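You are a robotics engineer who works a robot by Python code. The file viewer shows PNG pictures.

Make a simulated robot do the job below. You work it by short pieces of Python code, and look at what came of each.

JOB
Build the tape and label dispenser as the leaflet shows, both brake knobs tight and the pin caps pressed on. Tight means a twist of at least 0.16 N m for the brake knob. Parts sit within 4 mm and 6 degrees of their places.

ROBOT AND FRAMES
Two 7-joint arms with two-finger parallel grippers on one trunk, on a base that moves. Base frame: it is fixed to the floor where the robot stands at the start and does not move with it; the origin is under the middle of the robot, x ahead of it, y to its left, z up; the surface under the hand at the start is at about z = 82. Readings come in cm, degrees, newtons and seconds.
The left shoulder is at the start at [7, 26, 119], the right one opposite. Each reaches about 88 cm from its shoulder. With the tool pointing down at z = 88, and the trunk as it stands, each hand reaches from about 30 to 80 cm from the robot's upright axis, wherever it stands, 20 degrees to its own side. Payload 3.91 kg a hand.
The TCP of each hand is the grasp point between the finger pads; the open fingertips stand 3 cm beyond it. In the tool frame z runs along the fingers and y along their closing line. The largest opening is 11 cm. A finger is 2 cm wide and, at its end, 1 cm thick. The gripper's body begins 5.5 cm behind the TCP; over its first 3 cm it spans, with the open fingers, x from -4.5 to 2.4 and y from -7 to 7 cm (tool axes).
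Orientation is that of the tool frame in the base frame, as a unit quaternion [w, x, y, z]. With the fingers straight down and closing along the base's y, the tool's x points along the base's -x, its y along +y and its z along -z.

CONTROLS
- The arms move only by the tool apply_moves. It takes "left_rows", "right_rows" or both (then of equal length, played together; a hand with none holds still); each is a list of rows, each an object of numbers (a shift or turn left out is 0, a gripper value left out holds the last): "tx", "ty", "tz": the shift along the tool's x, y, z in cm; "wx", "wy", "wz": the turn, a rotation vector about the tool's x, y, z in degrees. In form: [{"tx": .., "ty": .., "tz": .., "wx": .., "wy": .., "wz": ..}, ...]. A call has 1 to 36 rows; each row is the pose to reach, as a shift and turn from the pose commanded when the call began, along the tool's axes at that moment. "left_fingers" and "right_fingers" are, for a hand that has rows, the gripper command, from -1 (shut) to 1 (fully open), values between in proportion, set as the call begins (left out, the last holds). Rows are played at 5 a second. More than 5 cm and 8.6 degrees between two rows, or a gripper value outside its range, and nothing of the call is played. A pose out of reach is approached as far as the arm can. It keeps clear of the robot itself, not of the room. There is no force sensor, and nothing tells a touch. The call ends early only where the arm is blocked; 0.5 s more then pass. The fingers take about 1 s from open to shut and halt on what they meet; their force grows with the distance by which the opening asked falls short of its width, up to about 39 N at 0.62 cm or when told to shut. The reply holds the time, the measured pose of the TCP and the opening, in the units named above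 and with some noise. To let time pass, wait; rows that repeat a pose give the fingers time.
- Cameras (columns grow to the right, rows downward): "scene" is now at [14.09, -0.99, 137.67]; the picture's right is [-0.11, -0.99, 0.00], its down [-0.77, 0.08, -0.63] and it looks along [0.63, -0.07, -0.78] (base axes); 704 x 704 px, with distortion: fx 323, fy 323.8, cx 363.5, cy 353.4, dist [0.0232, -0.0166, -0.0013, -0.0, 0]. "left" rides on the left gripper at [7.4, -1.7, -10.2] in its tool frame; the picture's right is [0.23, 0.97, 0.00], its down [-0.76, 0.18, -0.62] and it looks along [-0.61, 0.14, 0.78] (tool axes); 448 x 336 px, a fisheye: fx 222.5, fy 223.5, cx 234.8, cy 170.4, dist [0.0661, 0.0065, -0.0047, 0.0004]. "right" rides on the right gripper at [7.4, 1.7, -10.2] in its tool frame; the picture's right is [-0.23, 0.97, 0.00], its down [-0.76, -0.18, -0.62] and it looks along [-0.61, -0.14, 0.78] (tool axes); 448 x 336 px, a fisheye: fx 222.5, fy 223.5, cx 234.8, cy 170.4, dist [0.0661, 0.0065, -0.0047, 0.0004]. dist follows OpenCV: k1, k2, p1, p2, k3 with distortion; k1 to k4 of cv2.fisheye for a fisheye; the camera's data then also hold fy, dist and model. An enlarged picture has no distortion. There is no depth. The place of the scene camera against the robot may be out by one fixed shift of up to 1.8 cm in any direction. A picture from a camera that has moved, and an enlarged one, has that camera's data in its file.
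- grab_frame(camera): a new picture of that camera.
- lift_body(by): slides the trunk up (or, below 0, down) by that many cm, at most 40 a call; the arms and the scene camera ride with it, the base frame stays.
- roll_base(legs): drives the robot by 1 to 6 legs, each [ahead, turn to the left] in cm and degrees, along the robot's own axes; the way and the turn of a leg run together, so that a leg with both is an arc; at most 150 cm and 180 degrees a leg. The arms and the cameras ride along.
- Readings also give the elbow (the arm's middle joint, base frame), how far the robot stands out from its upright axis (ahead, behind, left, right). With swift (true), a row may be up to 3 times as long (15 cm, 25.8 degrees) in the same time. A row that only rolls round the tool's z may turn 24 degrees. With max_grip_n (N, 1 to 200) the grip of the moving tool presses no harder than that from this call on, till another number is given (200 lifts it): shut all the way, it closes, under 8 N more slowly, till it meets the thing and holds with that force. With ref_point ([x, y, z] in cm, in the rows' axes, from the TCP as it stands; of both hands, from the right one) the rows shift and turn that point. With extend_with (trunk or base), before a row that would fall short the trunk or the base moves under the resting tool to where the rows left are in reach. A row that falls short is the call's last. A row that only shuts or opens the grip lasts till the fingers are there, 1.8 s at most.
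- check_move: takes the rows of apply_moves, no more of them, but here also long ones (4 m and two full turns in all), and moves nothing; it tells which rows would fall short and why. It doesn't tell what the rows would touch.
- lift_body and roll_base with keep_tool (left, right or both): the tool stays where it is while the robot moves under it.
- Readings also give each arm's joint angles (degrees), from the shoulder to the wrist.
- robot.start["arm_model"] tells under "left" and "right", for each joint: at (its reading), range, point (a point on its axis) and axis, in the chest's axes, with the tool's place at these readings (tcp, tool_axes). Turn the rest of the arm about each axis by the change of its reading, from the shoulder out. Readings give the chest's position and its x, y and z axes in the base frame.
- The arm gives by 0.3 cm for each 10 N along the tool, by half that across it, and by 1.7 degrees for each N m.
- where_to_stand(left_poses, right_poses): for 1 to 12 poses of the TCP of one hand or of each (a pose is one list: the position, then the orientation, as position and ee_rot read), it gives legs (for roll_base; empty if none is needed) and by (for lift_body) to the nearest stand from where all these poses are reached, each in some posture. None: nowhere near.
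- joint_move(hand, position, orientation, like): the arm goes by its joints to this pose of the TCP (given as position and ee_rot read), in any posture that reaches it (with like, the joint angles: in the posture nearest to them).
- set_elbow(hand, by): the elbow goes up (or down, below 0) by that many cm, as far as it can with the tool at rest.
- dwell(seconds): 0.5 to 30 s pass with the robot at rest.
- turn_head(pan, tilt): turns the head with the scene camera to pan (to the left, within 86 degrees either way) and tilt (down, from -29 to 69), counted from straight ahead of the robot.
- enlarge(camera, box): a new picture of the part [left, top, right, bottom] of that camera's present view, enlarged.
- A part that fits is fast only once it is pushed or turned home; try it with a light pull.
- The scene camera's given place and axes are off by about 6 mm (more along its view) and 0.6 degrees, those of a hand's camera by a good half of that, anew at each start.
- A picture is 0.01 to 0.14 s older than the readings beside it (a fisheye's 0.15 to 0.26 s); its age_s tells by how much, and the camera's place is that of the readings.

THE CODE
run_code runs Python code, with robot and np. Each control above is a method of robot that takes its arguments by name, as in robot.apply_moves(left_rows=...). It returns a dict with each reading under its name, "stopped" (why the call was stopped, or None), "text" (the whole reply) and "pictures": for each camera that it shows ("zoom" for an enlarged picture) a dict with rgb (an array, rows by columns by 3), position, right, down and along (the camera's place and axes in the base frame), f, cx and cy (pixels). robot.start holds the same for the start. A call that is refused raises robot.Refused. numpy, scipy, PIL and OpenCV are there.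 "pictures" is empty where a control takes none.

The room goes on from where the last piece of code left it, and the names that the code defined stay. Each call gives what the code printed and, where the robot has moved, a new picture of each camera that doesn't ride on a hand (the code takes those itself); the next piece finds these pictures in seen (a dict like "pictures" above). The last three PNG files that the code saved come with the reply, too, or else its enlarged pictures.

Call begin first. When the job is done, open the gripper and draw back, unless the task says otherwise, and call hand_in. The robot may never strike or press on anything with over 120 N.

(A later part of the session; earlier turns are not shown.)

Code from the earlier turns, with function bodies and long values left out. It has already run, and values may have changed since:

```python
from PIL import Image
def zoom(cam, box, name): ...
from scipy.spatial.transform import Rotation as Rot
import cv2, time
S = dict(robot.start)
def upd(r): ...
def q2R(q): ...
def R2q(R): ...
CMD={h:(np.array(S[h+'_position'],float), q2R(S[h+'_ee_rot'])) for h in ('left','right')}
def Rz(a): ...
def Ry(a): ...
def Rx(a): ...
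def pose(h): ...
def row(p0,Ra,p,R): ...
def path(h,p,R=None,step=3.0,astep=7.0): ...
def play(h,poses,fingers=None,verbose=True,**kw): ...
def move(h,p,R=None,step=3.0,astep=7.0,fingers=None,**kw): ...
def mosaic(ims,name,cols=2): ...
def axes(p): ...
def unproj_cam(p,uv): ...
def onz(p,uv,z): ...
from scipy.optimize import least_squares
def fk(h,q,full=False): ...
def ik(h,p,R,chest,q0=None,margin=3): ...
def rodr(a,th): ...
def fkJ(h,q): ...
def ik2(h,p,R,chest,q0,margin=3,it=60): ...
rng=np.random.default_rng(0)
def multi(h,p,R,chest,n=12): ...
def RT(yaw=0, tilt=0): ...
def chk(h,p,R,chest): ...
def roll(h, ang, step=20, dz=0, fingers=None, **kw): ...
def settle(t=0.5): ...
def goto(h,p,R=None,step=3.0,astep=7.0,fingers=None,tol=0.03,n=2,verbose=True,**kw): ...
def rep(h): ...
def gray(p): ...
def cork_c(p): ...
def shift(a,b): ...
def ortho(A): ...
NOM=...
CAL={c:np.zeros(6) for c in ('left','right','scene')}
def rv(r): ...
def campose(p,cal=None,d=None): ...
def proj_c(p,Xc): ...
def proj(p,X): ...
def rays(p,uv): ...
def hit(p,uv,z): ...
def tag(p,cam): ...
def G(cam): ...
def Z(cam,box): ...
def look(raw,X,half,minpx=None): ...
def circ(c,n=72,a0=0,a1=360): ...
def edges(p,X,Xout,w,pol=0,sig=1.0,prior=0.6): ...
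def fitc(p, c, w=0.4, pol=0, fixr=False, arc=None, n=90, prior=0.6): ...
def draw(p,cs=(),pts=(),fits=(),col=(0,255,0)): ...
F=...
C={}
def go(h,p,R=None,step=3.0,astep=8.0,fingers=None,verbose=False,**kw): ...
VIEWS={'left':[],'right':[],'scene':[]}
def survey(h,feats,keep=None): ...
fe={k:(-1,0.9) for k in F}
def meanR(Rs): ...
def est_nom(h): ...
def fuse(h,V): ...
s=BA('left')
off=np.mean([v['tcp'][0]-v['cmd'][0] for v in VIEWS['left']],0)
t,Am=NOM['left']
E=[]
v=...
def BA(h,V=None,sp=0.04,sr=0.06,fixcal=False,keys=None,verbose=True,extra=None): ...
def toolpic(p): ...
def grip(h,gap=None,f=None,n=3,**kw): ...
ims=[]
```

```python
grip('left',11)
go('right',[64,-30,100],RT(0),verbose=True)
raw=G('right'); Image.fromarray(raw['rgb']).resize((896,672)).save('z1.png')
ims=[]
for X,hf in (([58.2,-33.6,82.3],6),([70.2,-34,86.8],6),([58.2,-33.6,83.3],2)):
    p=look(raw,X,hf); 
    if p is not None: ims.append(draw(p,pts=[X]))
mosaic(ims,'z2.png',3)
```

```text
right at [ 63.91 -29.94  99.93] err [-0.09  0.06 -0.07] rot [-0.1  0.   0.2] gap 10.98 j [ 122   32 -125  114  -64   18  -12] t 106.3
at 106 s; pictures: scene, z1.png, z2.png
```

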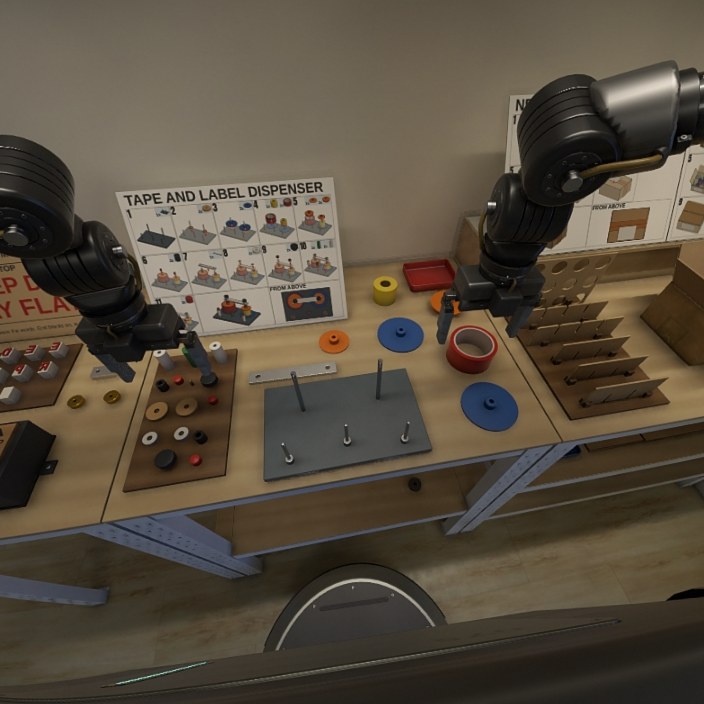

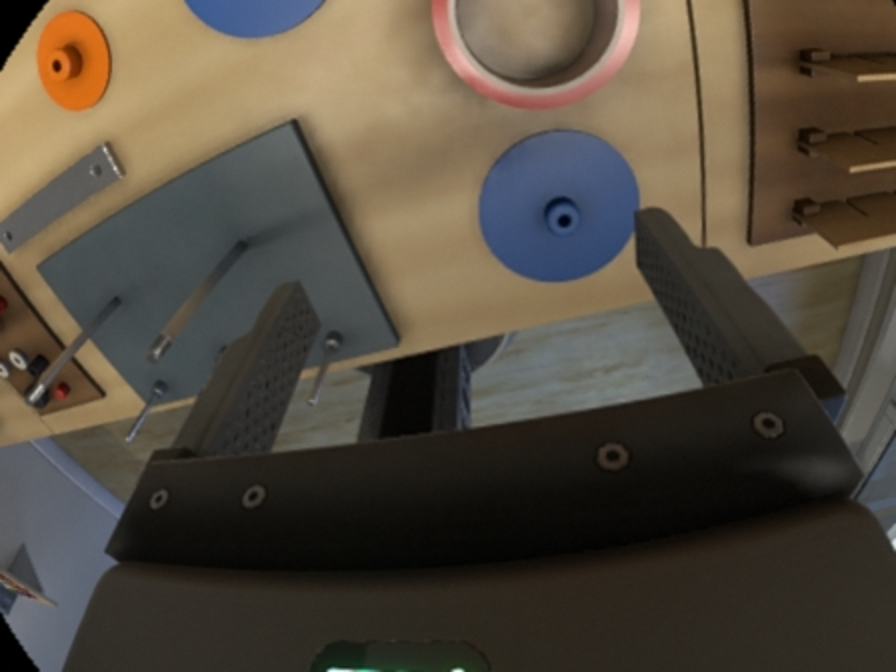

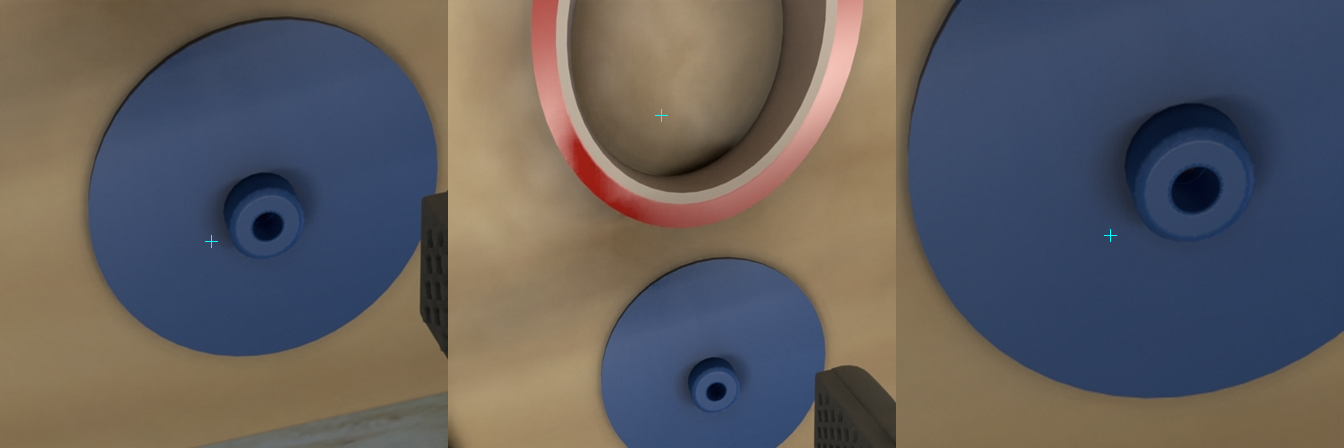

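```python
def survey(h,feats,keep=None):
    raw=G(h); obs={}
    for k,(pol,w,arc) in feats.items():
        c=C[k]; p=look(raw,c[:3],c[3]+.9)
        if p is None: continue
        f=fitc(p,c,w,pol,arc=arc)
        if keep is not None: keep.append(draw(p,fits=[f])[::2,::2])
        if f is not None and f['frac']>0.6 and abs(f['c'][3]-c[3])<0.05+0.06*c[3]: obs[k]=(unproj_cam(p,f['e'][::3]),f['c'])
    v=dict(cam=h,position=raw['position'],A=ortho(axes(raw)),obs=obs,tcp=raw.get('tcp'),cmd=raw.get('cmd'),q=S.get(h+'_joint angles'),raw=raw)
    VIEWS[h].append(v); return v
X=hit(raw,(559/2,205/2),82.3)[0]; p=look(raw,X,6); f=fitc(p,[*X,5.2],0.8,0); print(f['c'],f['frac']); C['blue2']=f['c']
X=hit(raw,(564/2,220/2),83.7)[0]; p=look(raw,X,1.5); f=fitc(p,[*X,.45],0.2,1); print(f['c'],f['frac']); C['blue2h']=f['c']
keep=[]
fe={'blue2':(0,0.8,'far'),'blue2h':(1,0.45,None)}
for p,yaw,t in (([60,-34,100],0,0),([60,-34,94],0,0),([60,-34,94],55,0),([60,-34,94],110,0),([60,-34,104],110,0),([60,-34,104],50,0),([56,-34,100],0,22),([60,-34,104],-55,0),([60,-34,104],-110,0),([60,-34,94],-110,0),([60,-34,94],-55,0),([66,-34,96],0,-15),([56,-34,93],0,25),([62,-29,97],0,0)):
    r=go('right',p,RT(yaw,t))
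    if r['stopped']: break
    v=survey('right',fe,keep); print(p,yaw,t,np.round(v['tcp'][0]-v['cmd'][0],2),np.round(Rot.from_matrix(v['tcp'][1]@v['cmd'][1].T).as_rotvec(degrees=True),1),{k:np.round(o[1][[0,1,3]],2).tolist() for k,o in v['obs'].items()})
mosaic(keep,'z1.png',6)
```

```text
[ 58.99299762 -35.27611494  82.3          5.49047476] 0.9333333333333333
[ 58.96078064 -35.2762542   83.7          0.4642667 ] 1.0
[60, -34, 100] 0 0 [-0.17 -0.07 -0.03] [-0.1  0.   0.2] {'blue2': [59.09, -35.24, 5.53], 'blue2h': [59.05, -35.23, 0.47]}
[60, -34, 94] 0 0 [-0.15 -0.07  0.  ] [-0.1  0.   0.2] {'blue2': [59.04, -35.05, 5.54], 'blue2h': [58.98, -35.04, 0.47]}
[60, -34, 94] 55 0 [-0.12 -0.04  0.04] [-0.  -0.2  0.2] {'blue2': [58.91, -34.87, 5.53], 'blue2h': [58.86, -34.92, 0.47]}
[60, -34, 94] 110 0 [ 0.06 -0.12  0.07] [ 0.1 -0.2  0.1] {'blue2': [58.51, -34.95, 5.51], 'blue2h': [58.51, -35.02, 0.47]}
[60, -34, 104] 110 0 [-0.07 -0.07 -0.1 ] [ 0.1 -0.2 -0. ] {'blue2': [58.49, -34.8, 5.49]}
[60, -34, 104] 50 0 [-0.01 -0.05 -0.09] [0.  0.  0.1] {'blue2': [59.15, -34.84, 5.5], 'blue2h': [59.11, -34.88, 0.48]}
right at [ 56.55 -34.09 100.54] err [ 0.55 -0.09  0.54] rot [-1.2  2.8  6.4] gap 10.98 j [ 140   35 -147  144  -46  -12   -6] t 120.8
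[56, -34, 100] 0 22 [ 0.55 -0.09  0.54] [-1.2  2.8  6.4] {'blue2': [59.04, -35.09, 5.55], 'blue2h': [59.03, -35.08, 0.52]}
right at [ 60.75 -33.5  104.33] err [0.75 0.5  0.33] rot [-1.3  3.   6.9] gap 10.98 j [ 128   37 -124  119  -70   25   34] t 123.3
[60, -34, 104] -55 0 [0.75 0.5  0.33] [-1.3  3.   6.9] {'blue2': [59.06, -35.67, 5.5], 'blue2h': [59.05, -35.64, 0.5]}
right at [ 60.75 -33.49 104.4 ] err [0.75 0.51 0.4 ] rot [-1.3  2.9  6.8] gap 10.98 j [ 127   38 -121  118  -73   24   89] t 125.7
[60, -34, 104] -110 0 [0.75 0.51 0.4 ] [-1.3  2.9  6.8] {'blue2': [58.68, -35.57, 5.51], 'blue2h': [58.68, -35.56, 0.51]}
right at [ 60.25 -33.8   94.42] err [0.25 0.2  0.42] rot [-1.4  3.   6.8] gap 10.98 j [ 114   38 -124  120  -67   10   91] t 127.5
[60, -34, 94] -110 0 [0.25 0.2  0.42] [-1.4  3.   6.8] {'blue2': [58.61, -35.61, 5.54], 'blue2h': [58.63, -35.58, 0.53]}
right at [ 60.23 -33.71  94.39] err [0.23 0.29 0.39] rot [-1.3  2.6  6.6] gap 10.98 j [ 115   38 -124  120  -66   10   36] t 129.9
[60, -34, 94] -55 0 [0.23 0.29 0.39] [-1.3  2.6  6.6] {'blue2': [59.08, -35.43, 5.54], 'blue2h': [59.03, -35.38, 0.47]}
right at [ 66.32 -33.01  96.06] err [0.32 0.99 0.06] rot [-1.2  3.   6.6] gap 10.98 j [ 114   24 -132   91  -70   36  -37] t 132.5
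[66, -34, 96] 0 -15 [0.32 0.99 0.06] [-1.2  3.   6.6] {'blue2': [59.08, -35.19, 5.49], 'blue2h': [58.98, -35.19, 0.46]}
right at [ 56.3  -34.21  93.38] err [ 0.3  -0.21  0.38] rot [-1.2  3.2  6.8] gap 10.98 j [ 124   37 -146  144  -47  -29   -7] t 134.8
[56, -34, 93] 0 25 [ 0.3  -0.21  0.38] [-1.2  3.2  6.8] {'blue2': [58.98, -35.22, 5.54], 'blue2h': [58.96, -35.23, 0.53]}
right at [ 61.73 -28.6   97.2 ] err [-0.27  0.4   0.2 ] rot [-1.3  3.   6.9] gap 10.98 j [ 120   28 -127  117  -61   16  -14] t 136.6
[62, -29, 97] 0 0 [-0.27  0.4   0.2 ] [-1.3  3.   6.9] {'blue2': [59.15, -35.3, 5.53], 'blue2h': [59.1, -35.31, 0.47]}
at 137 s; pictures: scene, z1.png
```

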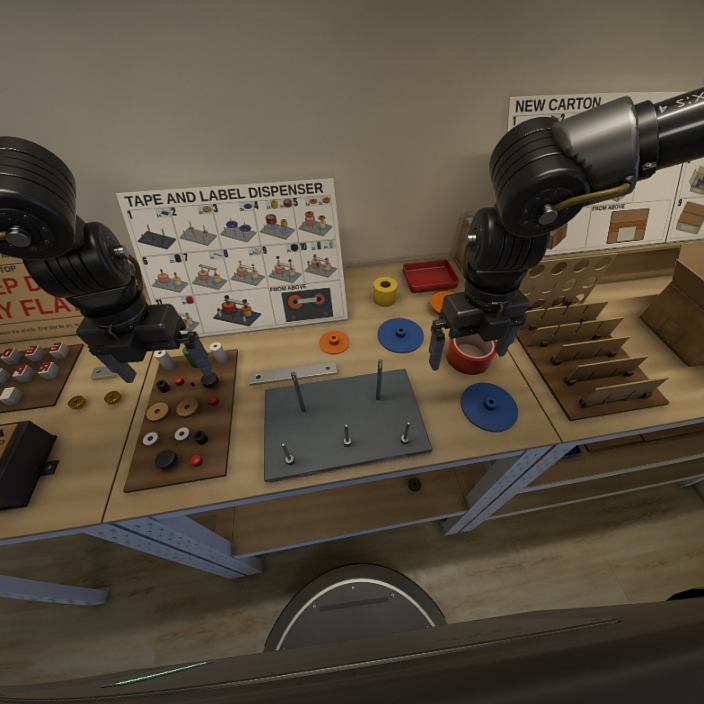

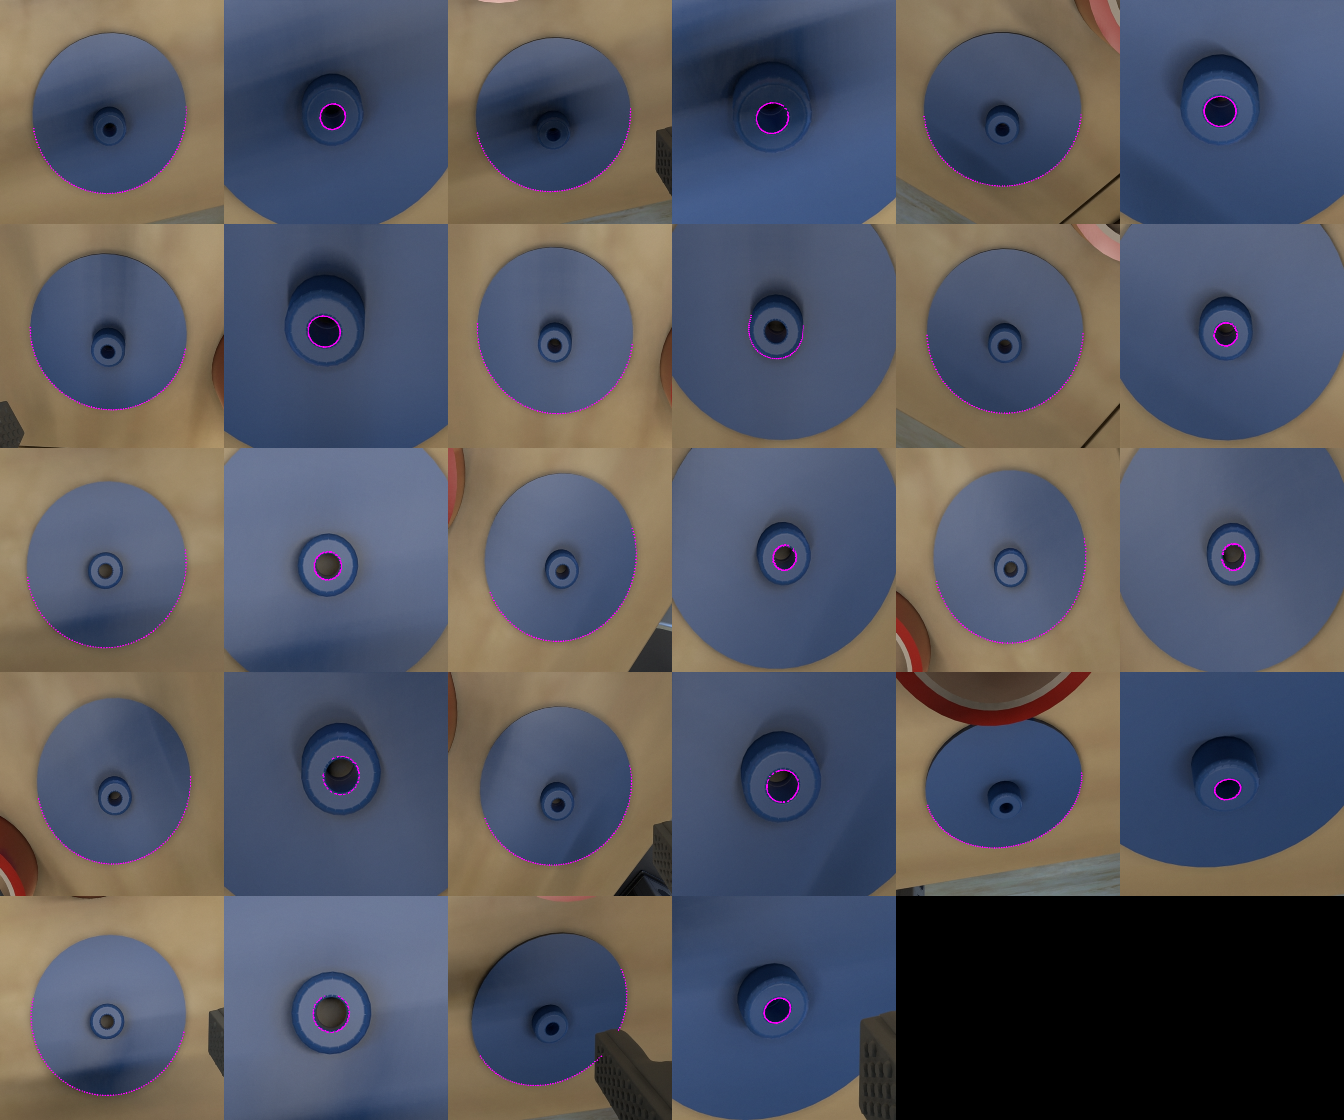

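```python
KNOWN=set(S.keys())
def play(h,poses,fingers=None,verbose=True,contact=False,**kw):
    r=None
    while poses:
        ch,poses=poses[:36],poses[36:]
        p0,Ra=CMD[h]
        args={h+'_rows':[row(p0,Ra,p,R) for p,R in ch]}
        if fingers is not None: args[h+'_fingers']=float(fingers)
        r=upd(robot.apply_moves(**args,**kw))
        CMD[h]=ch[-1]
        pm,Rm=pose(h); e=np.linalg.norm(pm-CMD[h][0]); er=np.degrees(np.linalg.norm(Rot.from_matrix(Rm@CMD[h][1].T).as_rotvec()))
        odd=[l for l in r['text'].split('\n') if 'short' in l or 'block' in l or 'stop' in l]
        if r['stopped'] or odd or (not contact and (e>0.8 or er>2.5)):
            print('!!',r['stopped'],odd,round(e,2),round(er,1)); print(r['text']); r['stopped']=r['stopped'] or 'short'; settle(); CMD[h]=pose(h); break
    if verbose:
        p,R=pose(h)
        print(h,'at',p,'err',np.round(p-CMD[h][0],2),'rot err',np.round(Rot.from_matrix(R@CMD[h][1].T).as_rotvec(degrees=True),1),'gap',S[h+'_finger_gap'],'t',S['clock'])
    return r
print([k for k in S.keys() if k not in robot.start])
for k in S:
    if k not in robot.start: print(k,S[k])
CMD['right']=pose('right')
for v in VIEWS['right']:
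    if 'blue2h' in v['obs'] and v['obs']['blue2h'][1][3]>0.485: del v['obs']['blue2h']
NOM['right']=est_nom('right'); fuse('right',VIEWS['right']); BA('right')
```

```text
["right joints allow a turn about the tool's z of", "left joints allow a turn about the tool's z of", 'right hand out of reach, approached as far as the arm can']
right joints allow a turn about the tool's z of [180.0, -160.0]
left joints allow a turn about the tool's z of [160.0, -180.0]
right hand out of reach, approached as far as the arm can row 7 (row 7: joint 3, 4 at its end (1 is at the shoulder); short by 0.9 cm and 7.0 degrees)
nominal [  7.427   1.742 -10.138] [ 0.07 -0.03 -0.17] std [0.078 0.099 0.066]
cal [ 0.165 -0.08   0.582] [-0.47 -0.09 -0.08] +- [0.038 0.062 0.096] [0.08 0.14 0.16]
blue2 [ 58.727 -35.178  82.363   5.41 ] [0.017 0.018 0.087 0.015]
blue2h [ 58.73  -35.182  83.785   0.459] [0.017 0.017 0.083 0.002]
view dev [0.025 0.031 0.048] [0.033 0.039 0.008] rms 0.59 cost 128.7107155969282
at 137 s; pictures: none, as the robot has not moved
```

```python
def play(h,poses,fingers=None,verbose=True,contact=False,**kw):
    r=None
    while poses:
        ch,poses=poses[:36],poses[36:]
        p0,Ra=CMD[h]
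        args={h+'_rows':[row(p0,Ra,p,R) for p,R in ch]}
        if fingers is not None: args[h+'_fingers']=float(fingers)
        r=upd(robot.apply_moves(**args,**kw))
        CMD[h]=ch[-1]
        pm,Rm=pose(h); e=np.linalg.norm(pm-CMD[h][0]); er=np.degrees(np.linalg.norm(Rot.from_matrix(Rm@CMD[h][1].T).as_rotvec()))
        odd=[k for k in r if k not in robot.start and 'allow a turn' not in k]
        if r['stopped'] or any('reach' in k for k in odd) or (not contact and (e>0.8 or er>2.5)):
            print('!!',r['stopped'],round(e,2),round(er,1)); print(r['text']); r['stopped']=r['stopped'] or 'short'; settle(); CMD[h]=pose(h); break
        if odd: print('note:',{k:r[k] for k in odd})
    if verbose:
        p,R=pose(h)
        print(h,'at',p,'err',np.round(p-CMD[h][0],2),'rot err',np.round(Rot.from_matrix(R@CMD[h][1].T).as_rotvec(degrees=True),1),'gap',S[h+'_finger_gap'],'t',S['clock'])
    return r
go('right',[62,-29,102],RT(0),verbose=True)
ims=[]
for g in (4,0.0):
    print(grip('right',g))
    raw=G('right'); p=toolpic(look(toolpic(raw),[0,0,2.5],3.0)); gg=S['right_finger_gap']/2
    ims.append(cv2.resize(draw(p,pts=[[sx,sy*gg,3] for sx in(-1,1) for sy in (-1,1)]+[[1,sy*gg,0] for sy in (-1,1)]),None,fx=1.6,fy=1.6))
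mosaic(ims,'z1.png')
grip('right',11)
go('right',[63,-14,102],RT(0),verbose=True)
raw=G('right'); Image.fromarray(raw['rgb']).resize((896,672)).save('z2.png')
```

```text
right at [ 62.06 -28.86 101.96] err [ 0.06  0.14 -0.04] rot [-0.1 -0.1 -0.1] gap 10.98 j [ 125   31 -124  119  -64   19   -7] t 138.0
3.97
0.0
right at [ 62.98 -13.72 101.93] err [-0.02  0.28 -0.07] rot [-0.1 -0.1 -0.1] gap 10.95 j [ 120   11 -116  108  -62   22    6] t 146.5
at 146 s; pictures: scene, z1.png, z2.png
```

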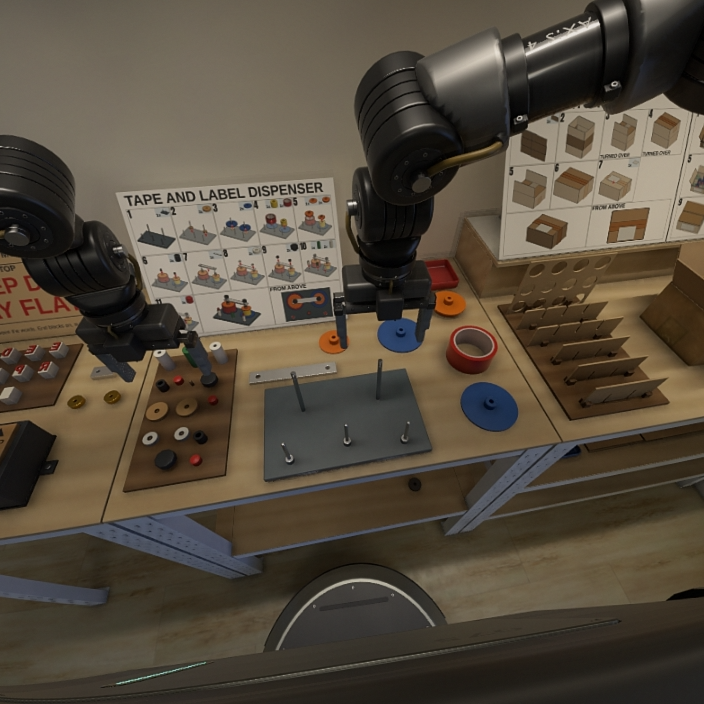

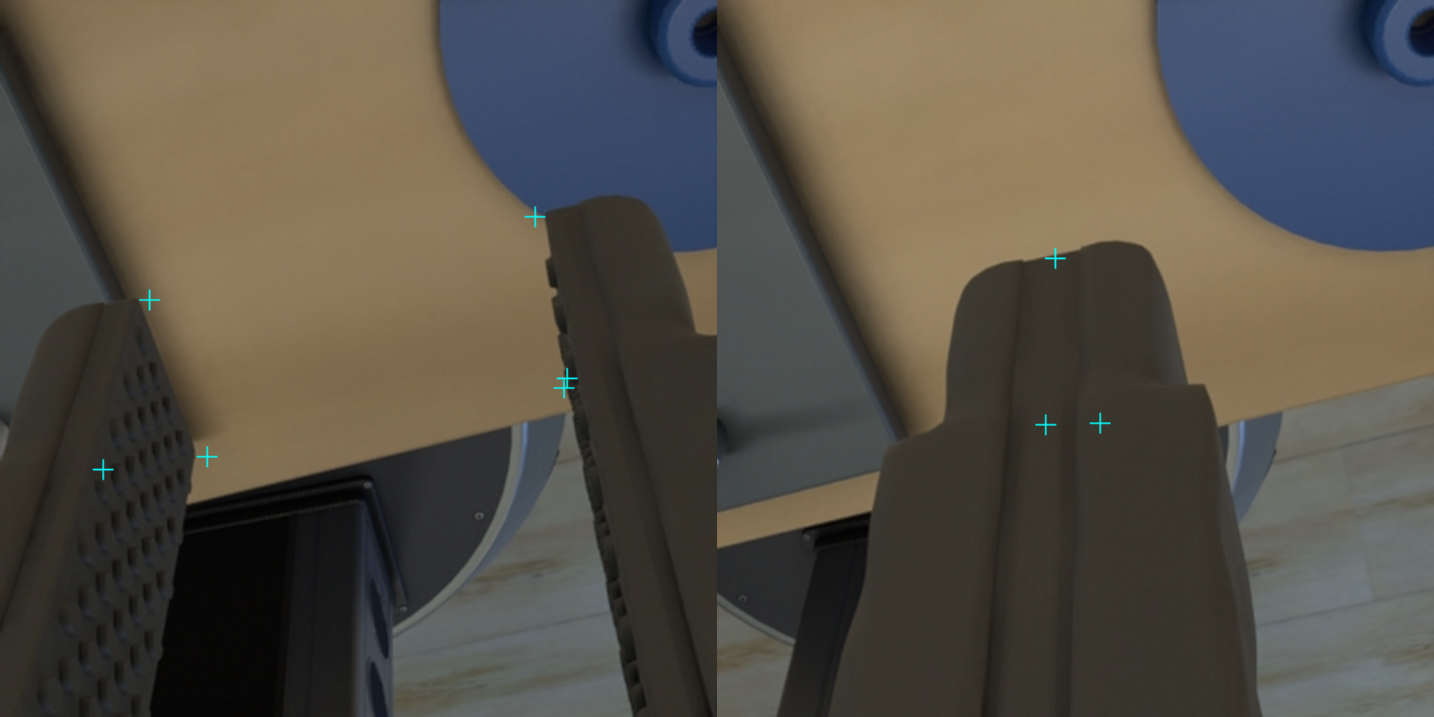

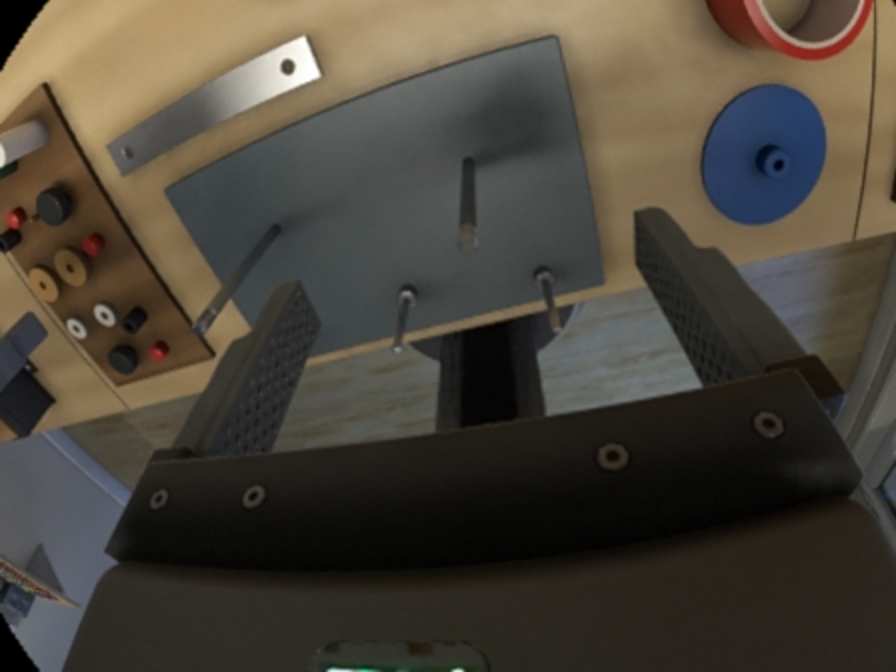

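```python
def go(h,p,R=None,step=3.0,astep=8.0,fingers=None,verbose=False,gain=0.35,**kw):
    r=move(h,p,R,step,astep,fingers,verbose=False,**kw)
    if not r['stopped']: settle()
    pm,Rm=pose(h); e=pm-CMD[h][0]; er=Rot.from_matrix(Rm@CMD[h][1].T).as_rotvec()
    if verbose or np.abs(e).max()>0.35 or np.degrees(np.abs(er).max())>0.8: print(h,'at',pm,'err',np.round(e,2),'rot',np.round(np.degrees(er),1),'gap',S[h+'_finger_gap'],'j',np.round(S[h+'_joint angles']).astype(int),'t',S['clock'])
    if gain and not kw.get('contact'): CMD[h]=(CMD[h][0]+gain*e, rv(gain*er)@CMD[h][1])
    return r
def fused(p):
    # average the picture's pose with the TCP reading
    if p['cam']=='scene': return p
    t,Am=NOM[p['cam']]; Ap=ortho(axes(p)); p['A']=Ap; p['o']=(np.array(p['position'])+p['tcp'][0]+Ap@Am.T@t)/2; return p
def G(cam): return fused(tag(robot.grab_frame(camera=cam)['pictures'][cam],cam))
def Z(cam,box): return fused(tag(robot.enlarge(camera=cam,box=[float(b) for b in box])['pictures']['zoom'],cam))
raw=G('right')
P={}
for k,uv in dict(spR=(468,160),spL=(276,229),pM=(408,297),pR=(542,277)).items():
    P[k]=hit(raw,np.array(uv)/2,83.2)[0]; print(k,P[k].round(2))
def height(p,uv,xy):
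    o,d=rays(p,uv); d=d[0]; t=((np.array(xy[:2])-o[:2])@d[:2])/(d[:2]@d[:2]); return o[2]+t*d[2]
print(height(raw,(234,120),P['spR']),height(raw,(100.5,164),P['spL']),height(raw,(199,174),P['pM']))
ims=[]
for X,hf in (([*P['spR'][:2],94],1.5),([*P['spL'][:2],94],1.5),([*P['pM'][:2],87],3),([*P['spR'][:2],88],3),([*P['pR'][:2],87],3),(hit(raw,(144,33),82.6)[0],1.5)):
    p=look(raw,X,hf,minpx=24); ims.append(draw(p,pts=[X]))
mosaic(ims,'z1.png',3)
```

```text
spR [ 62.25 -13.68  83.2 ]
spL [61.09  0.89 83.2 ]
pM [53.07 -6.78 83.2 ]
pR [ 52.5  -17.02  83.2 ]
94.94902024088253 94.93162675707154 89.26532767737515
at 146 s; pictures: z1.png
```

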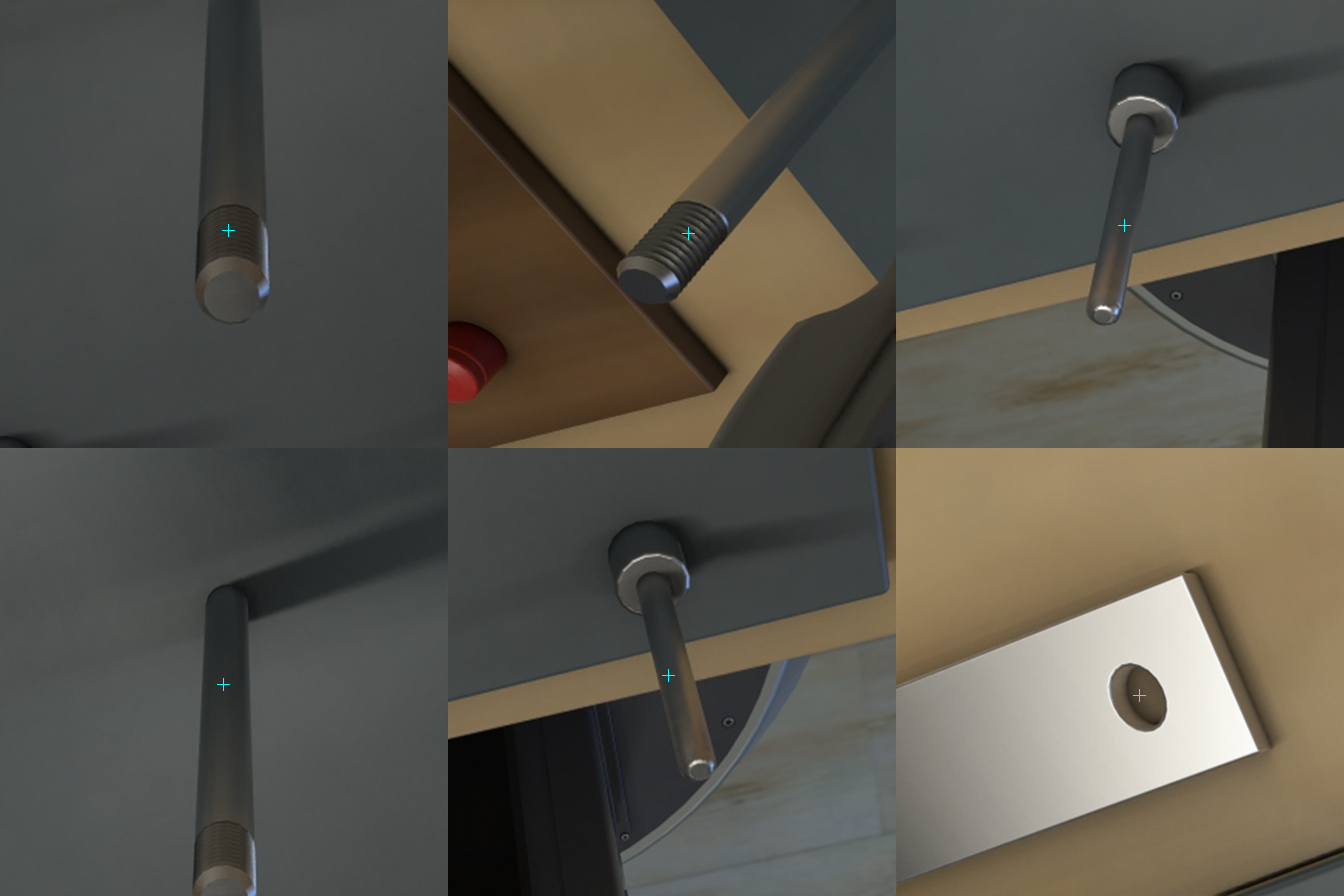

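```python
# generic features
FE={}
def addc(k,c,pol=0,arc=None): FE[k]=dict(t='c',x=np.array(c,float),pol=pol,arc=arc)
def addcyl(k,x,y,r,z0,z1): FE[k]=dict(t='y',x=np.array([x,y,r],float),z0=z0,z1=z1)
def resid(fe,x,o,D,aux):
    if fe['t']=='c':
        Q=o+D*((x[2]-o[2])/D[:,2])[:,None]; return np.linalg.norm(Q[:,:2]-x[:2],axis=1)-x[3]
    if fe['t']=='y':
        d=D[:,:2]/np.linalg.norm(D[:,:2],axis=1)[:,None]; v=x[:2]-o[:2]
        return (d[:,0]*v[1]-d[:,1]*v[0])*aux-x[2]
    if fe['t']=='r': # cx,cy,ztop,theta,hx,hy,zbot ; aux: side, low
        z=np.where(aux[:,1]>0,x[6],x[2]); Q=o+D*((z-o[2])/D[:,2])[:,None]; a=x[3]+aux[:,0]*np.pi/2
        return (Q[:,0]-x[0])*np.cos(a)+(Q[:,1]-x[1])*np.sin(a)-np.where(aux[:,0]%2==0,x[4],x[5])
def line_inl(s,t,thr):
    best=(-1,None)
    for i in range(80):
        a,b=rng.choice(len(s),2,replace=False)
        if abs(t[a]-t[b])<0.2*np.ptp(t): continue
        m=(s[a]-s[b])/(t[a]-t[b])
        if abs(m)>0.03: continue
        r=s-s[a]-m*(t-t[a]); sc_=np.exp(-(r/thr)**2).sum()
        if sc_>best[0]: best=(sc_,np.abs(r)<1.5*thr)
    return best[1] if best[1] is not None else np.zeros(len(s),bool)
def ppcm(p,X): return np.linalg.norm(proj(p,X+campose(p)[1][:,0]*0.1)-proj(p,X))/0.1
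def inpic(p,X):
    o,A=campose(p); Xc=(X-o)@A; uv=proj_c(p,Xc); H,W=p['rgb'].shape[:2]
    ok=(uv[:,0]>4)&(uv[:,0]<W-4)&(uv[:,1]>4)&(uv[:,1]<H-4)&(Xc[:,2]>0)
    if p['cam']!='scene':
        t,Am=NOM[p['cam']]; T=Xc@Am.T; ok&=(-T[:,0]/T[:,2]<1.08)&(Xc[:,2]/np.linalg.norm(Xc,axis=1)>0.5)
    return ok
def obs_cyl(p,fe,w=0.2,z0=None,z1=None,n=40):
    x=fe['x']; o,A=campose(p); v=x[:2]-o[:2]; L_=np.linalg.norm(v); u=v/L_; nn=np.array([u[1],-u[0]]); zs=np.linspace(z0 or fe['z0'],z1 or fe['z1'],n); E=[];AUX=[]
    if L_<3: return None
    for sgn in (1,-1):
        X=np.c_[np.tile(x[:2]+sgn*nn*x[2],(n,1)),zs]; k=ppcm(p,X[n//2])
        e,ok,b=edges(p,X,X+np.r_[sgn*nn*.05,0],max(w*k,2)); ok&=inpic(p,X)
        if ok.sum()<10: return None
        e=e[ok]; s=resid(fe,x,o,rays(p,e)[1],sgn); inl=line_inl(s,zs[ok],max(0.8/k,0.01))
        if inl.sum()<12: return None
        E.append(e[inl]); AUX.append(np.full(inl.sum(),sgn))
    rr=[np.mean(resid(fe,x,o,rays(p,e)[1],a)) for e,a in zip(E,AUX)]
    return dict(e=np.vstack(E),aux=np.concatenate(AUX),dr=np.mean(rr),lat=(rr[0]-rr[1])/2,n=nn)
def obs_rect(p,fe,w=0.4,n=40):
    x=fe['x']; o,A=campose(p); E=[];AUX=[]
    for s_ in range(4):
        a=x[3]+s_*np.pi/2; nn=np.array([np.cos(a),np.sin(a)]); tt=np.array([-nn[1],nn[0]]); hn,ht=(x[4],x[5]) if s_%2==0 else (x[5],x[4])
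        low=int((o[:2]-x[:2])@nn>hn); ts=np.linspace(-ht+.6,ht-.6,n)
        X=np.c_[x[:2]+nn*hn+ts[:,None]*tt,np.full(n,x[6] if low else x[2])]; vis=inpic(p,X)
        if vis.sum()<8: continue
        k=ppcm(p,X[vis].mean(0)); e,ok,b=edges(p,X,X+np.r_[nn*.05,0],max(w*k,2)); ok&=vis&(b>6)
        if ok.sum()<8: continue
        e=e[ok]; aux=np.tile([s_,low],(len(e),1)); inl=line_inl(resid(fe,x,o,rays(p,e)[1],aux),ts[ok],max(0.4/k,0.015))
        if inl.sum()<8: continue
        E.append(e[inl]); AUX.append(aux[inl])
    return dict(e=np.vstack(E),aux=np.vstack(AUX)) if E else None
cs=np.array([hit(raw,np.array(uv)/2,83.2)[0] for uv in ((166,190),(557,38),(604,283))]); print(cs)
th=np.arctan2(*(cs[1]-cs[2])[1::-1]); cen=(cs[0]+cs[2])/2
FE['plate']=dict(t='r',x=np.array([cen[0],cen[1],83.2,th,np.linalg.norm(cs[1]-cs[2])/2,np.linalg.norm(cs[1]-cs[0])/2,82.0])); print(FE['plate'])
addcyl('spR',62.25,-13.68,.4,84,93.4); addcyl('spL',61.09,.89,.4,84,93.4); addcyl('pM',53.07,-6.78,.25,85.3,89); addcyl('pR',52.5,-17.02,.25,85.3,89)
ob=obs_rect(raw,FE['plate']); im=draw(raw,fits=[ob]); Image.fromarray(im).resize((896,672)).save('z1.png')
ims=[]
for k in ('spR','spL','pM','pR'):
    fe=FE[k]; p=look(raw,[*fe['x'][:2],(fe['z0']+fe['z1'])/2+.5],3); ob=obs_cyl(p,fe,0.25); print(k,ob and (ob['dr'],ob['lat'],len(ob['e']))); ims.append(draw(p,fits=[ob]))
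mosaic(ims,'z2.png',4)
```

```text
[[ 66.730425     8.12415835  83.2       ]
 [ 68.56223033 -20.47664843  83.2       ]
 [ 50.97613296 -21.6600182   83.2       ]]
{'t': 'r', 'x': array([ 5.88532790e+01, -6.76792992e+00,  8.32000000e+01,  6.71887855e-02,
        8.81293346e+00,  1.43297039e+01,  8.20000000e+01])}
spR (np.float64(-0.014153154951930591), np.float64(-0.034094065454627065), 76)
spL (np.float64(-0.002854237949641297), np.float64(-0.01975222884904048), 72)
pM (np.float64(0.054741164860312205), np.float64(0.06143380654954761), 64)
pR (np.float64(0.057399561948000104), np.float64(-0.1257824721362441), 78)
at 146 s; pictures: z1.png, z2.png
```

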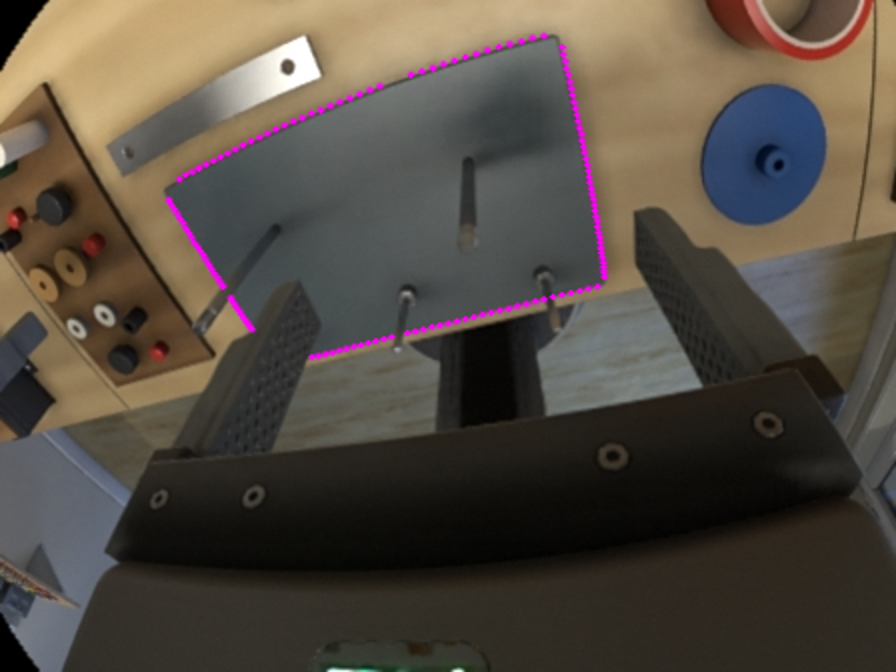

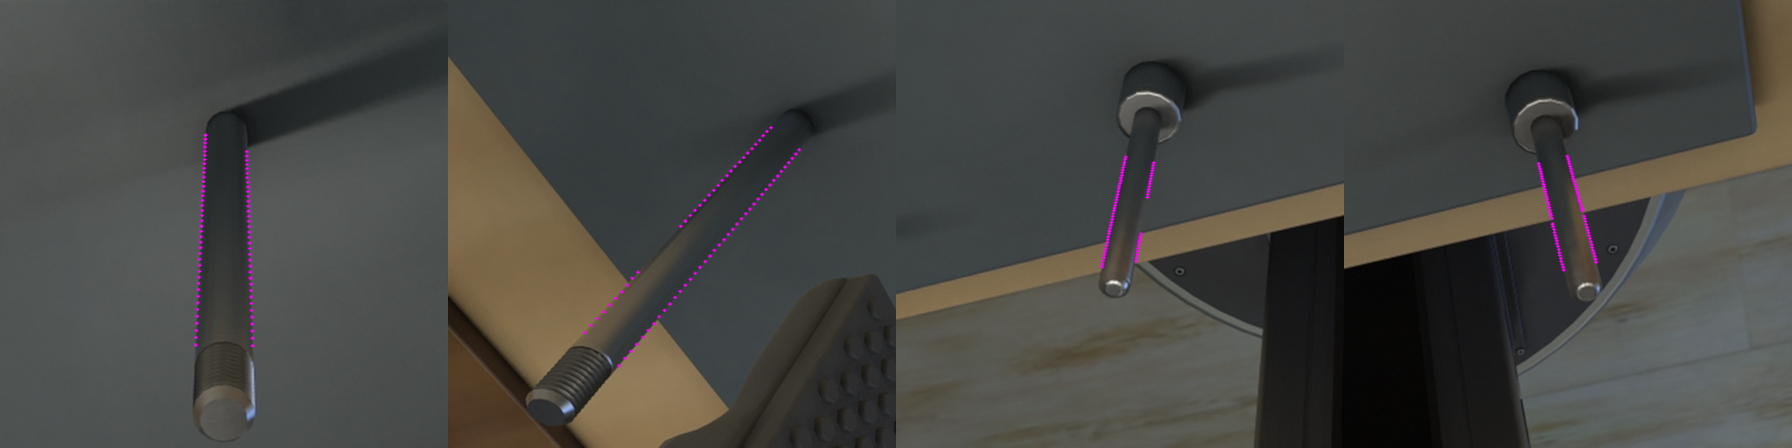

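```python
for k in ('corkA','corkB','whA','whB'): addc(k,C[k],-1)
addc('blue2',C['blue2'],0,'far'); addc('blue2h',C['blue2h'],1)
ALL=[]
for h in ('left','right'):
    for v in VIEWS[h]:
        v['ob']={k:(o[0],None) for k,o in v['obs'].items()}; ALL.append(v)
def solve(V,free_cal=('left','right'),free=None,sp=0.04,sr=0.06,verbose=True,it=5,sig=0.015):
    V=[v for v in V if v['ob']]
    keys=sorted({k for v in V for k in v['ob']}) if free is None else list(free)
    idx={}; n=0
    for c in free_cal: idx[c]=np.arange(n,n+6); n+=6
    for k in keys: idx[k]=np.arange(n,n+len(FE[k]['x'])); n+=len(FE[k]['x'])
    for i,v in enumerate(V): idx[i]=np.arange(n,n+6); n+=6; v.setdefault('d',np.zeros(6))
    for itn in range(it):
        H=np.zeros((n,n)); g=np.zeros(n); stats={}
        def prior(ii,x,s): H[ii,ii]+=1/s**2; g[ii]+=x/s**2
        for c in free_cal: prior(idx[c],CAL[c],np.r_[[.4]*3,[np.radians(.5)]*3] if c!='scene' else np.r_[[2]*3,[np.radians(1)]*3])
        for k in keys: prior(idx[k],0*FE[k]['x'],np.full(len(idx[k]),3.0))
        for i,v in enumerate(V):
            c=v['cam']; prior(idx[i],v['d'],np.r_[[v.get('sp',sp)]*3,[np.radians(sr)]*3])
            P0=campose(v,CAL[c],v['d']); E=np.eye(6)*1e-6
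            Ps=[campose(v,CAL[c],v['d']+e) for e in E]; ii0=list(idx[i])
            if c in free_cal: Ps+=[campose(v,CAL[c]+e,v['d']) for e in E]; ii0+=list(idx[c])
            for k,(ry,aux) in v['ob'].items():
                fe=FE[k]; r0=resid(fe,fe['x'],P0[0],ry@P0[1].T,aux)
                J=[(resid(fe,fe['x'],o,ry@A.T,aux)-r0)/1e-6 for o,A in Ps]; ii=list(ii0)
                if k in keys:
                    J+=[(resid(fe,fe['x']+e,P0[0],ry@P0[1].T,aux)-r0)/1e-6 for e in np.eye(len(fe['x']))*1e-6]; ii+=list(idx[k])
                J=np.array(J).T; s=sig*(2 if fe['t']=='r' else 1)*(2 if c=='scene' else 1)*max(1,np.sqrt(len(r0)/(40 if fe['t']=='r' else 12)))
                w=1/s**2/(1+(r0/(0.1 if itn<2 else 0.04))**2) if itn>0 else np.full(len(r0),1/s**2)
                H[np.ix_(ii,ii)]+=J.T@(J*w[:,None]); g[ii]+=J.T@(w*r0); stats.setdefault(k,[]).append(np.sqrt(np.mean(r0**2)))
        dx=-np.linalg.solve(H,g)
        for c in free_cal: CAL[c]=CAL[c]+dx[idx[c]]
        for k in keys: FE[k]['x']=FE[k]['x']+dx[idx[k]]
        for i,v in enumerate(V): v['d']=v['d']+dx[idx[i]]
    cov=np.sqrt(np.diag(np.linalg.inv(H)))
    for i,v in enumerate(V): v['cov']=cov[idx[i]]; v['stats']={k:round(float(s_[0]),3) for k,s_ in stats.items()} if len(V)==1 else None
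    if verbose:
        for c in free_cal: print(c,CAL[c][:3].round(3),np.degrees(CAL[c][3:]).round(2),'+-',cov[idx[c]][:3].round(3),np.degrees(cov[idx[c]][3:]).round(2))
        for k in keys: print(k,FE[k]['x'].round(3),'+-',cov[idx[k]].round(3),'n',len(stats.get(k,[])),'rms',np.median(stats[k]).round(3),np.max(stats[k]).round(3))
        D=np.array([v['d'] for v in V]); print('view dev',D[:,:3].std(0).round(3),np.degrees(D[:,3:].std(0)).round(3))
def observe(h,keys,w=0.3,keep=None,extra=()):
    raw=G(h); ob={}
    for k in keys:
        fe=FE[k]; x=fe['x']; o=None
        if fe['t']=='r':
            p=raw; o=obs_rect(raw,fe,w+.1)
        elif fe['t']=='y':
            X=np.array([*x[:2],(fe['z0']+fe['z1'])/2])
            if not inpic(raw,X[None])[0]: continue
            p=look(raw,X,2.5); o=p and obs_cyl(p,fe,min(w,0.25))
            if o and abs(o['dr'])>0.03: o=None
        else:
            if not inpic(raw,x[None,:3])[0]: continue
            p=look(raw,x[:3],x[3]+.8); f=p and fitc(p,x,min(w,x[3]*.7),fe['pol'],arc=fe['arc'])
            if f and f['frac']>0.55 and abs(f['c'][3]-x[3])<0.04+0.03*x[3]: o=dict(e=f['e'][::3],aux=None)
        if o:
            ob[k]=(unproj_cam(p,o['e']),o['aux'])
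            if keep is not None: keep.append(draw(p,fits=[o]))
    v=dict(cam=h,position=raw['position'],A=raw.get('A',ortho(axes(raw))),o=raw.get('o',raw['position']),ob=ob,tcp=raw.get('tcp'),cmd=raw.get('cmd'),raw=raw,pics={})
    for k,X,hf in extra:
        if inpic(raw,np.array([X],float))[0]: v['pics'][k]=look(raw,X,hf,minpx=24)
    return v
FE['pM']['x'][:]=[53.1,-6.83,.3]; FE['pR']['x'][:]=[52.5,-16.9,.3]
x=FE['plate']['x']; tt=np.array([-np.sin(x[3]),np.cos(x[3])]); pl=FE['pR']['x'][:2]-2*((FE['pR']['x'][:2]-x[:2])@tt)*tt
addcyl('pL',*pl,.3,85.3,89)
X=hit(raw,(144,33),82.6)[0]; f=fitc(look(raw,X,1.5),[*X,.5],.25,1); print(f['c']); addc('barR',f['c'],0)
X=hit(raw,(63.5,76),82.6)[0]; addc('barL',[*X,f['c'][3]],0)
PK=['plate','spL','spR','pL','pM','pR','barR','barL']
tips=lambda: [(k,[*FE[k]['x'][:2],95 if k[0]=='s' else 89.3],1.2) for k in ('spL','spR','pL','pM','pR')]
NEW=[]
for p,yaw,t in (([63,-14,102],0,0),([60,-8,101],0,0),([60,-8,101],60,0),([58,-10,101],110,0),([60,-8,101],-55,0),([60,-8,101],-110,0),([66,-6,103],0,20),([66,-16,101],-60,-15),([57,-16,101],0,0)):
    r=go('right',p,RT(yaw,t))
    if r['stopped']: break
    v=observe('right',PK+['blue2','blue2h'],0.35,extra=tips()); NEW.append(v); print(p,yaw,t,list(v['ob']))
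go('right',[60,-32,104],RT(0))
solve(ALL+NEW)
```

```text
[71.14161669 -4.24382214 82.6         0.51802442]
[63, -14, 102] 0 0 ['plate', 'spL', 'spR', 'pM', 'pR', 'barR', 'barL', 'blue2', 'blue2h']
[60, -8, 101] 0 0 ['plate', 'spL', 'spR', 'pM', 'barL', 'blue2', 'blue2h']
[60, -8, 101] 60 0 ['plate', 'spL', 'spR']
[58, -10, 101] 110 0 ['plate', 'spR', 'barR']
[60, -8, 101] -55 0 ['plate', 'spL', 'pM', 'barR']
[60, -8, 101] -110 0 ['plate', 'spL', 'spR', 'barR', 'barL']
[66, -6, 103] 0 20 ['plate', 'spL', 'spR', 'barR', 'barL', 'blue2', 'blue2h']
[66, -16, 101] -60 -15 ['plate', 'spL', 'spR', 'pR', 'barR', 'barL']
[57, -16, 101] 0 0 ['plate', 'spL', 'spR', 'pR', 'barL', 'blue2', 'blue2h']
left [ 0.168 -0.027 -0.06 ] [ 0.01 -0.1   0.41] +- [0.046 0.071 0.099] [0.06 0.17 0.21]
right [0.155 0.025 0.57 ] [-0.38 -0.02 -0.14] +- [0.015 0.043 0.053] [0.03 0.04 0.04]
barL [70.464 10.049 82.92   0.489] +- [0.033 0.045 0.078 0.002] n 6 rms 0.014 0.042
barR [71.12  -4.302 82.957  0.513] +- [0.024 0.023 0.074 0.002] n 6 rms 0.009 0.021
blue2 [ 58.719 -35.178  82.492   5.395] +- [0.016 0.016 0.069 0.006] n 18 rms 0.006 0.012
blue2h [ 58.719 -35.18   83.912   0.455] +- [0.015 0.015 0.068 0.001] n 12 rms 0.006 0.02
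corkA [63.993 27.871 83.783  1.891] +- [0.021 0.019 0.103 0.005] n 14 rms 0.005 0.007
corkB [64.275 22.587 83.784  1.892] +- [0.019 0.019 0.103 0.005] n 14 rms 0.005 0.008
pM [53.65  -7.015  0.294] +- [0.029 0.022 0.003] n 3 rms 0.003 0.008
pR [ 52.911 -17.091   0.298] +- [0.031 0.016 0.003] n 3 rms 0.006 0.007
plate [ 5.8892e+01 -6.6210e+00  8.3116e+01  6.5000e-02  9.0800e+00  1.4609e+01
  8.3859e+01] +- [0.02  0.021 0.076 0.001 0.014 0.023 0.121] n 9 rms 0.04 0.071
spL [61.168  0.686  0.392] +- [0.023 0.027 0.002] n 8 rms 0.007 0.011
spR [ 62.147 -13.664   0.392] +- [0.015 0.015 0.002] n 8 rms 0.005 0.01
whA [58.507 27.574 83.783  1.199] +- [0.021 0.022 0.103 0.004] n 14 rms 0.004 0.006
whB [58.794 22.29  83.785  1.198] +- [0.02  0.021 0.103 0.004] n 14 rms 0.004 0.006
view dev [0.027 0.033 0.039] [0.036 0.036 0.033]
at 173 s; pictures: scene, 509_zoom.png, 510_zoom.png, 511_zoom.png
```

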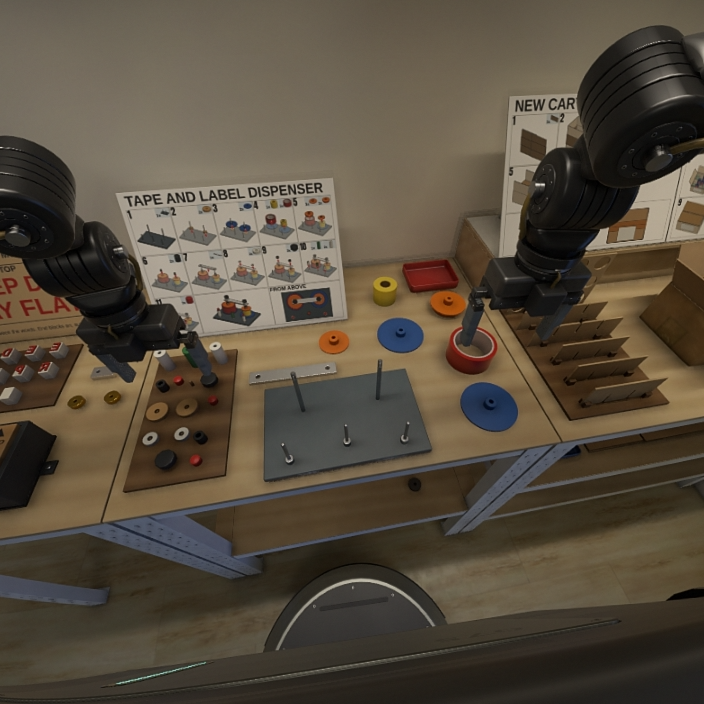

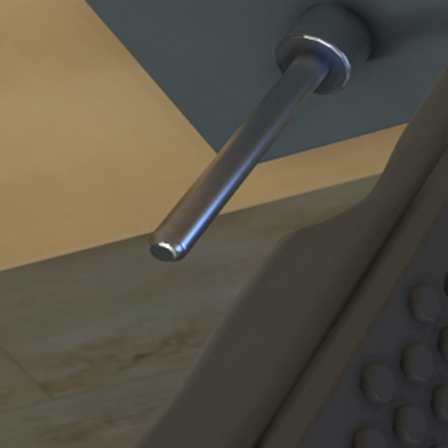

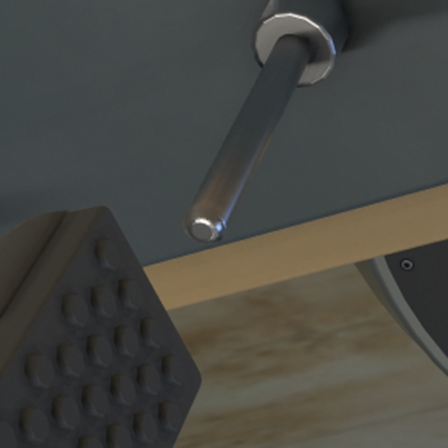

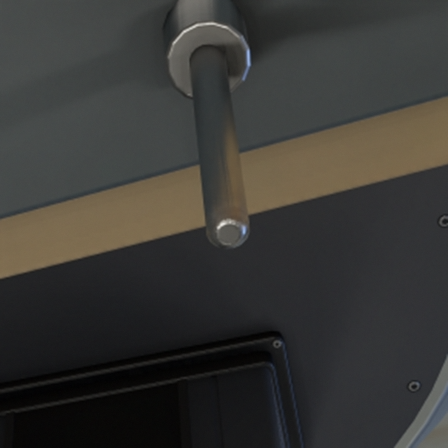

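```python
def withd(v,p=None):
    q=dict(p if p is not None else v['raw']); d=v.get('d',np.zeros(6)); q['o']=np.array(v['o'])+d[:3]; q['A']=rv(d[3:])@v['A']; return q
FE['plate']['x']=np.array([58.87,-6.7,83.3,0.066,8.85,14.35,82.1])
for v in NEW: v['ob'].pop('plate',None)
solve(ALL+NEW,verbose=False)
ims=[]
for v in NEW:
    q=withd(v); o=obs_rect(q,FE['plate'],0.6); v['ob']['plate']=(unproj_cam(q,o['e']),o['aux']); ims.append(draw(q,fits=[o]))
    r_=resid(FE['plate'],FE['plate']['x'],*rays(q,o['e']),o['aux'])
    print([(int(s_),int(o['aux'][o['aux'][:,0]==s_][0,1]),round(r_[o['aux'][:,0]==s_].mean(),2)) for s_ in np.unique(o['aux'][:,0])], campose(q)[0].round(0))
mosaic(ims,'z1.png',3)
```

```text
[(0, 1, np.float64(0.24)), (1, 0, np.float64(0.23)), (2, 0, np.float64(0.05)), (3, 0, np.float64(0.15))] [ 70. -16. 112.]
[(0, 0, np.float64(0.25)), (1, 0, np.float64(0.22)), (2, 0, np.float64(0.07)), (3, 0, np.float64(0.12))] [ 67. -10. 111.]
[(0, 0, np.float64(0.19)), (1, 0, np.float64(0.23)), (2, 0, np.float64(0.14)), (3, 0, np.float64(0.02))] [ 65.  -3. 111.]
[(0, 0, np.float64(0.11)), (2, 0, np.float64(0.24)), (3, 0, np.float64(0.1))] [ 58.  -3. 111.]
[(0, 0, np.float64(0.23)), (1, 0, np.float64(0.12)), (2, 0, np.float64(0.06))] [ 63. -15. 111.]
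[(0, 0, np.float64(0.18)), (1, 0, np.float64(0.01)), (2, 0, np.float64(0.15)), (3, 0, np.float64(0.23))] [ 56. -14. 111.]
[(0, 1, np.float64(0.26)), (1, 0, np.float64(0.23)), (3, 0, np.float64(0.14))] [ 69.  -8. 115.]
[(0, 1, np.float64(0.25)), (1, 0, np.float64(0.07)), (2, 0, np.float64(0.02)), (3, 1, np.float64(-0.18))] [ 69. -25. 109.]
[(0, 0, np.float64(0.2)), (1, 0, np.float64(0.24)), (2, 0, np.float64(0.09)), (3, 0, np.float64(0.16))] [ 64. -18. 111.]
at 173 s; pictures: z1.png
```

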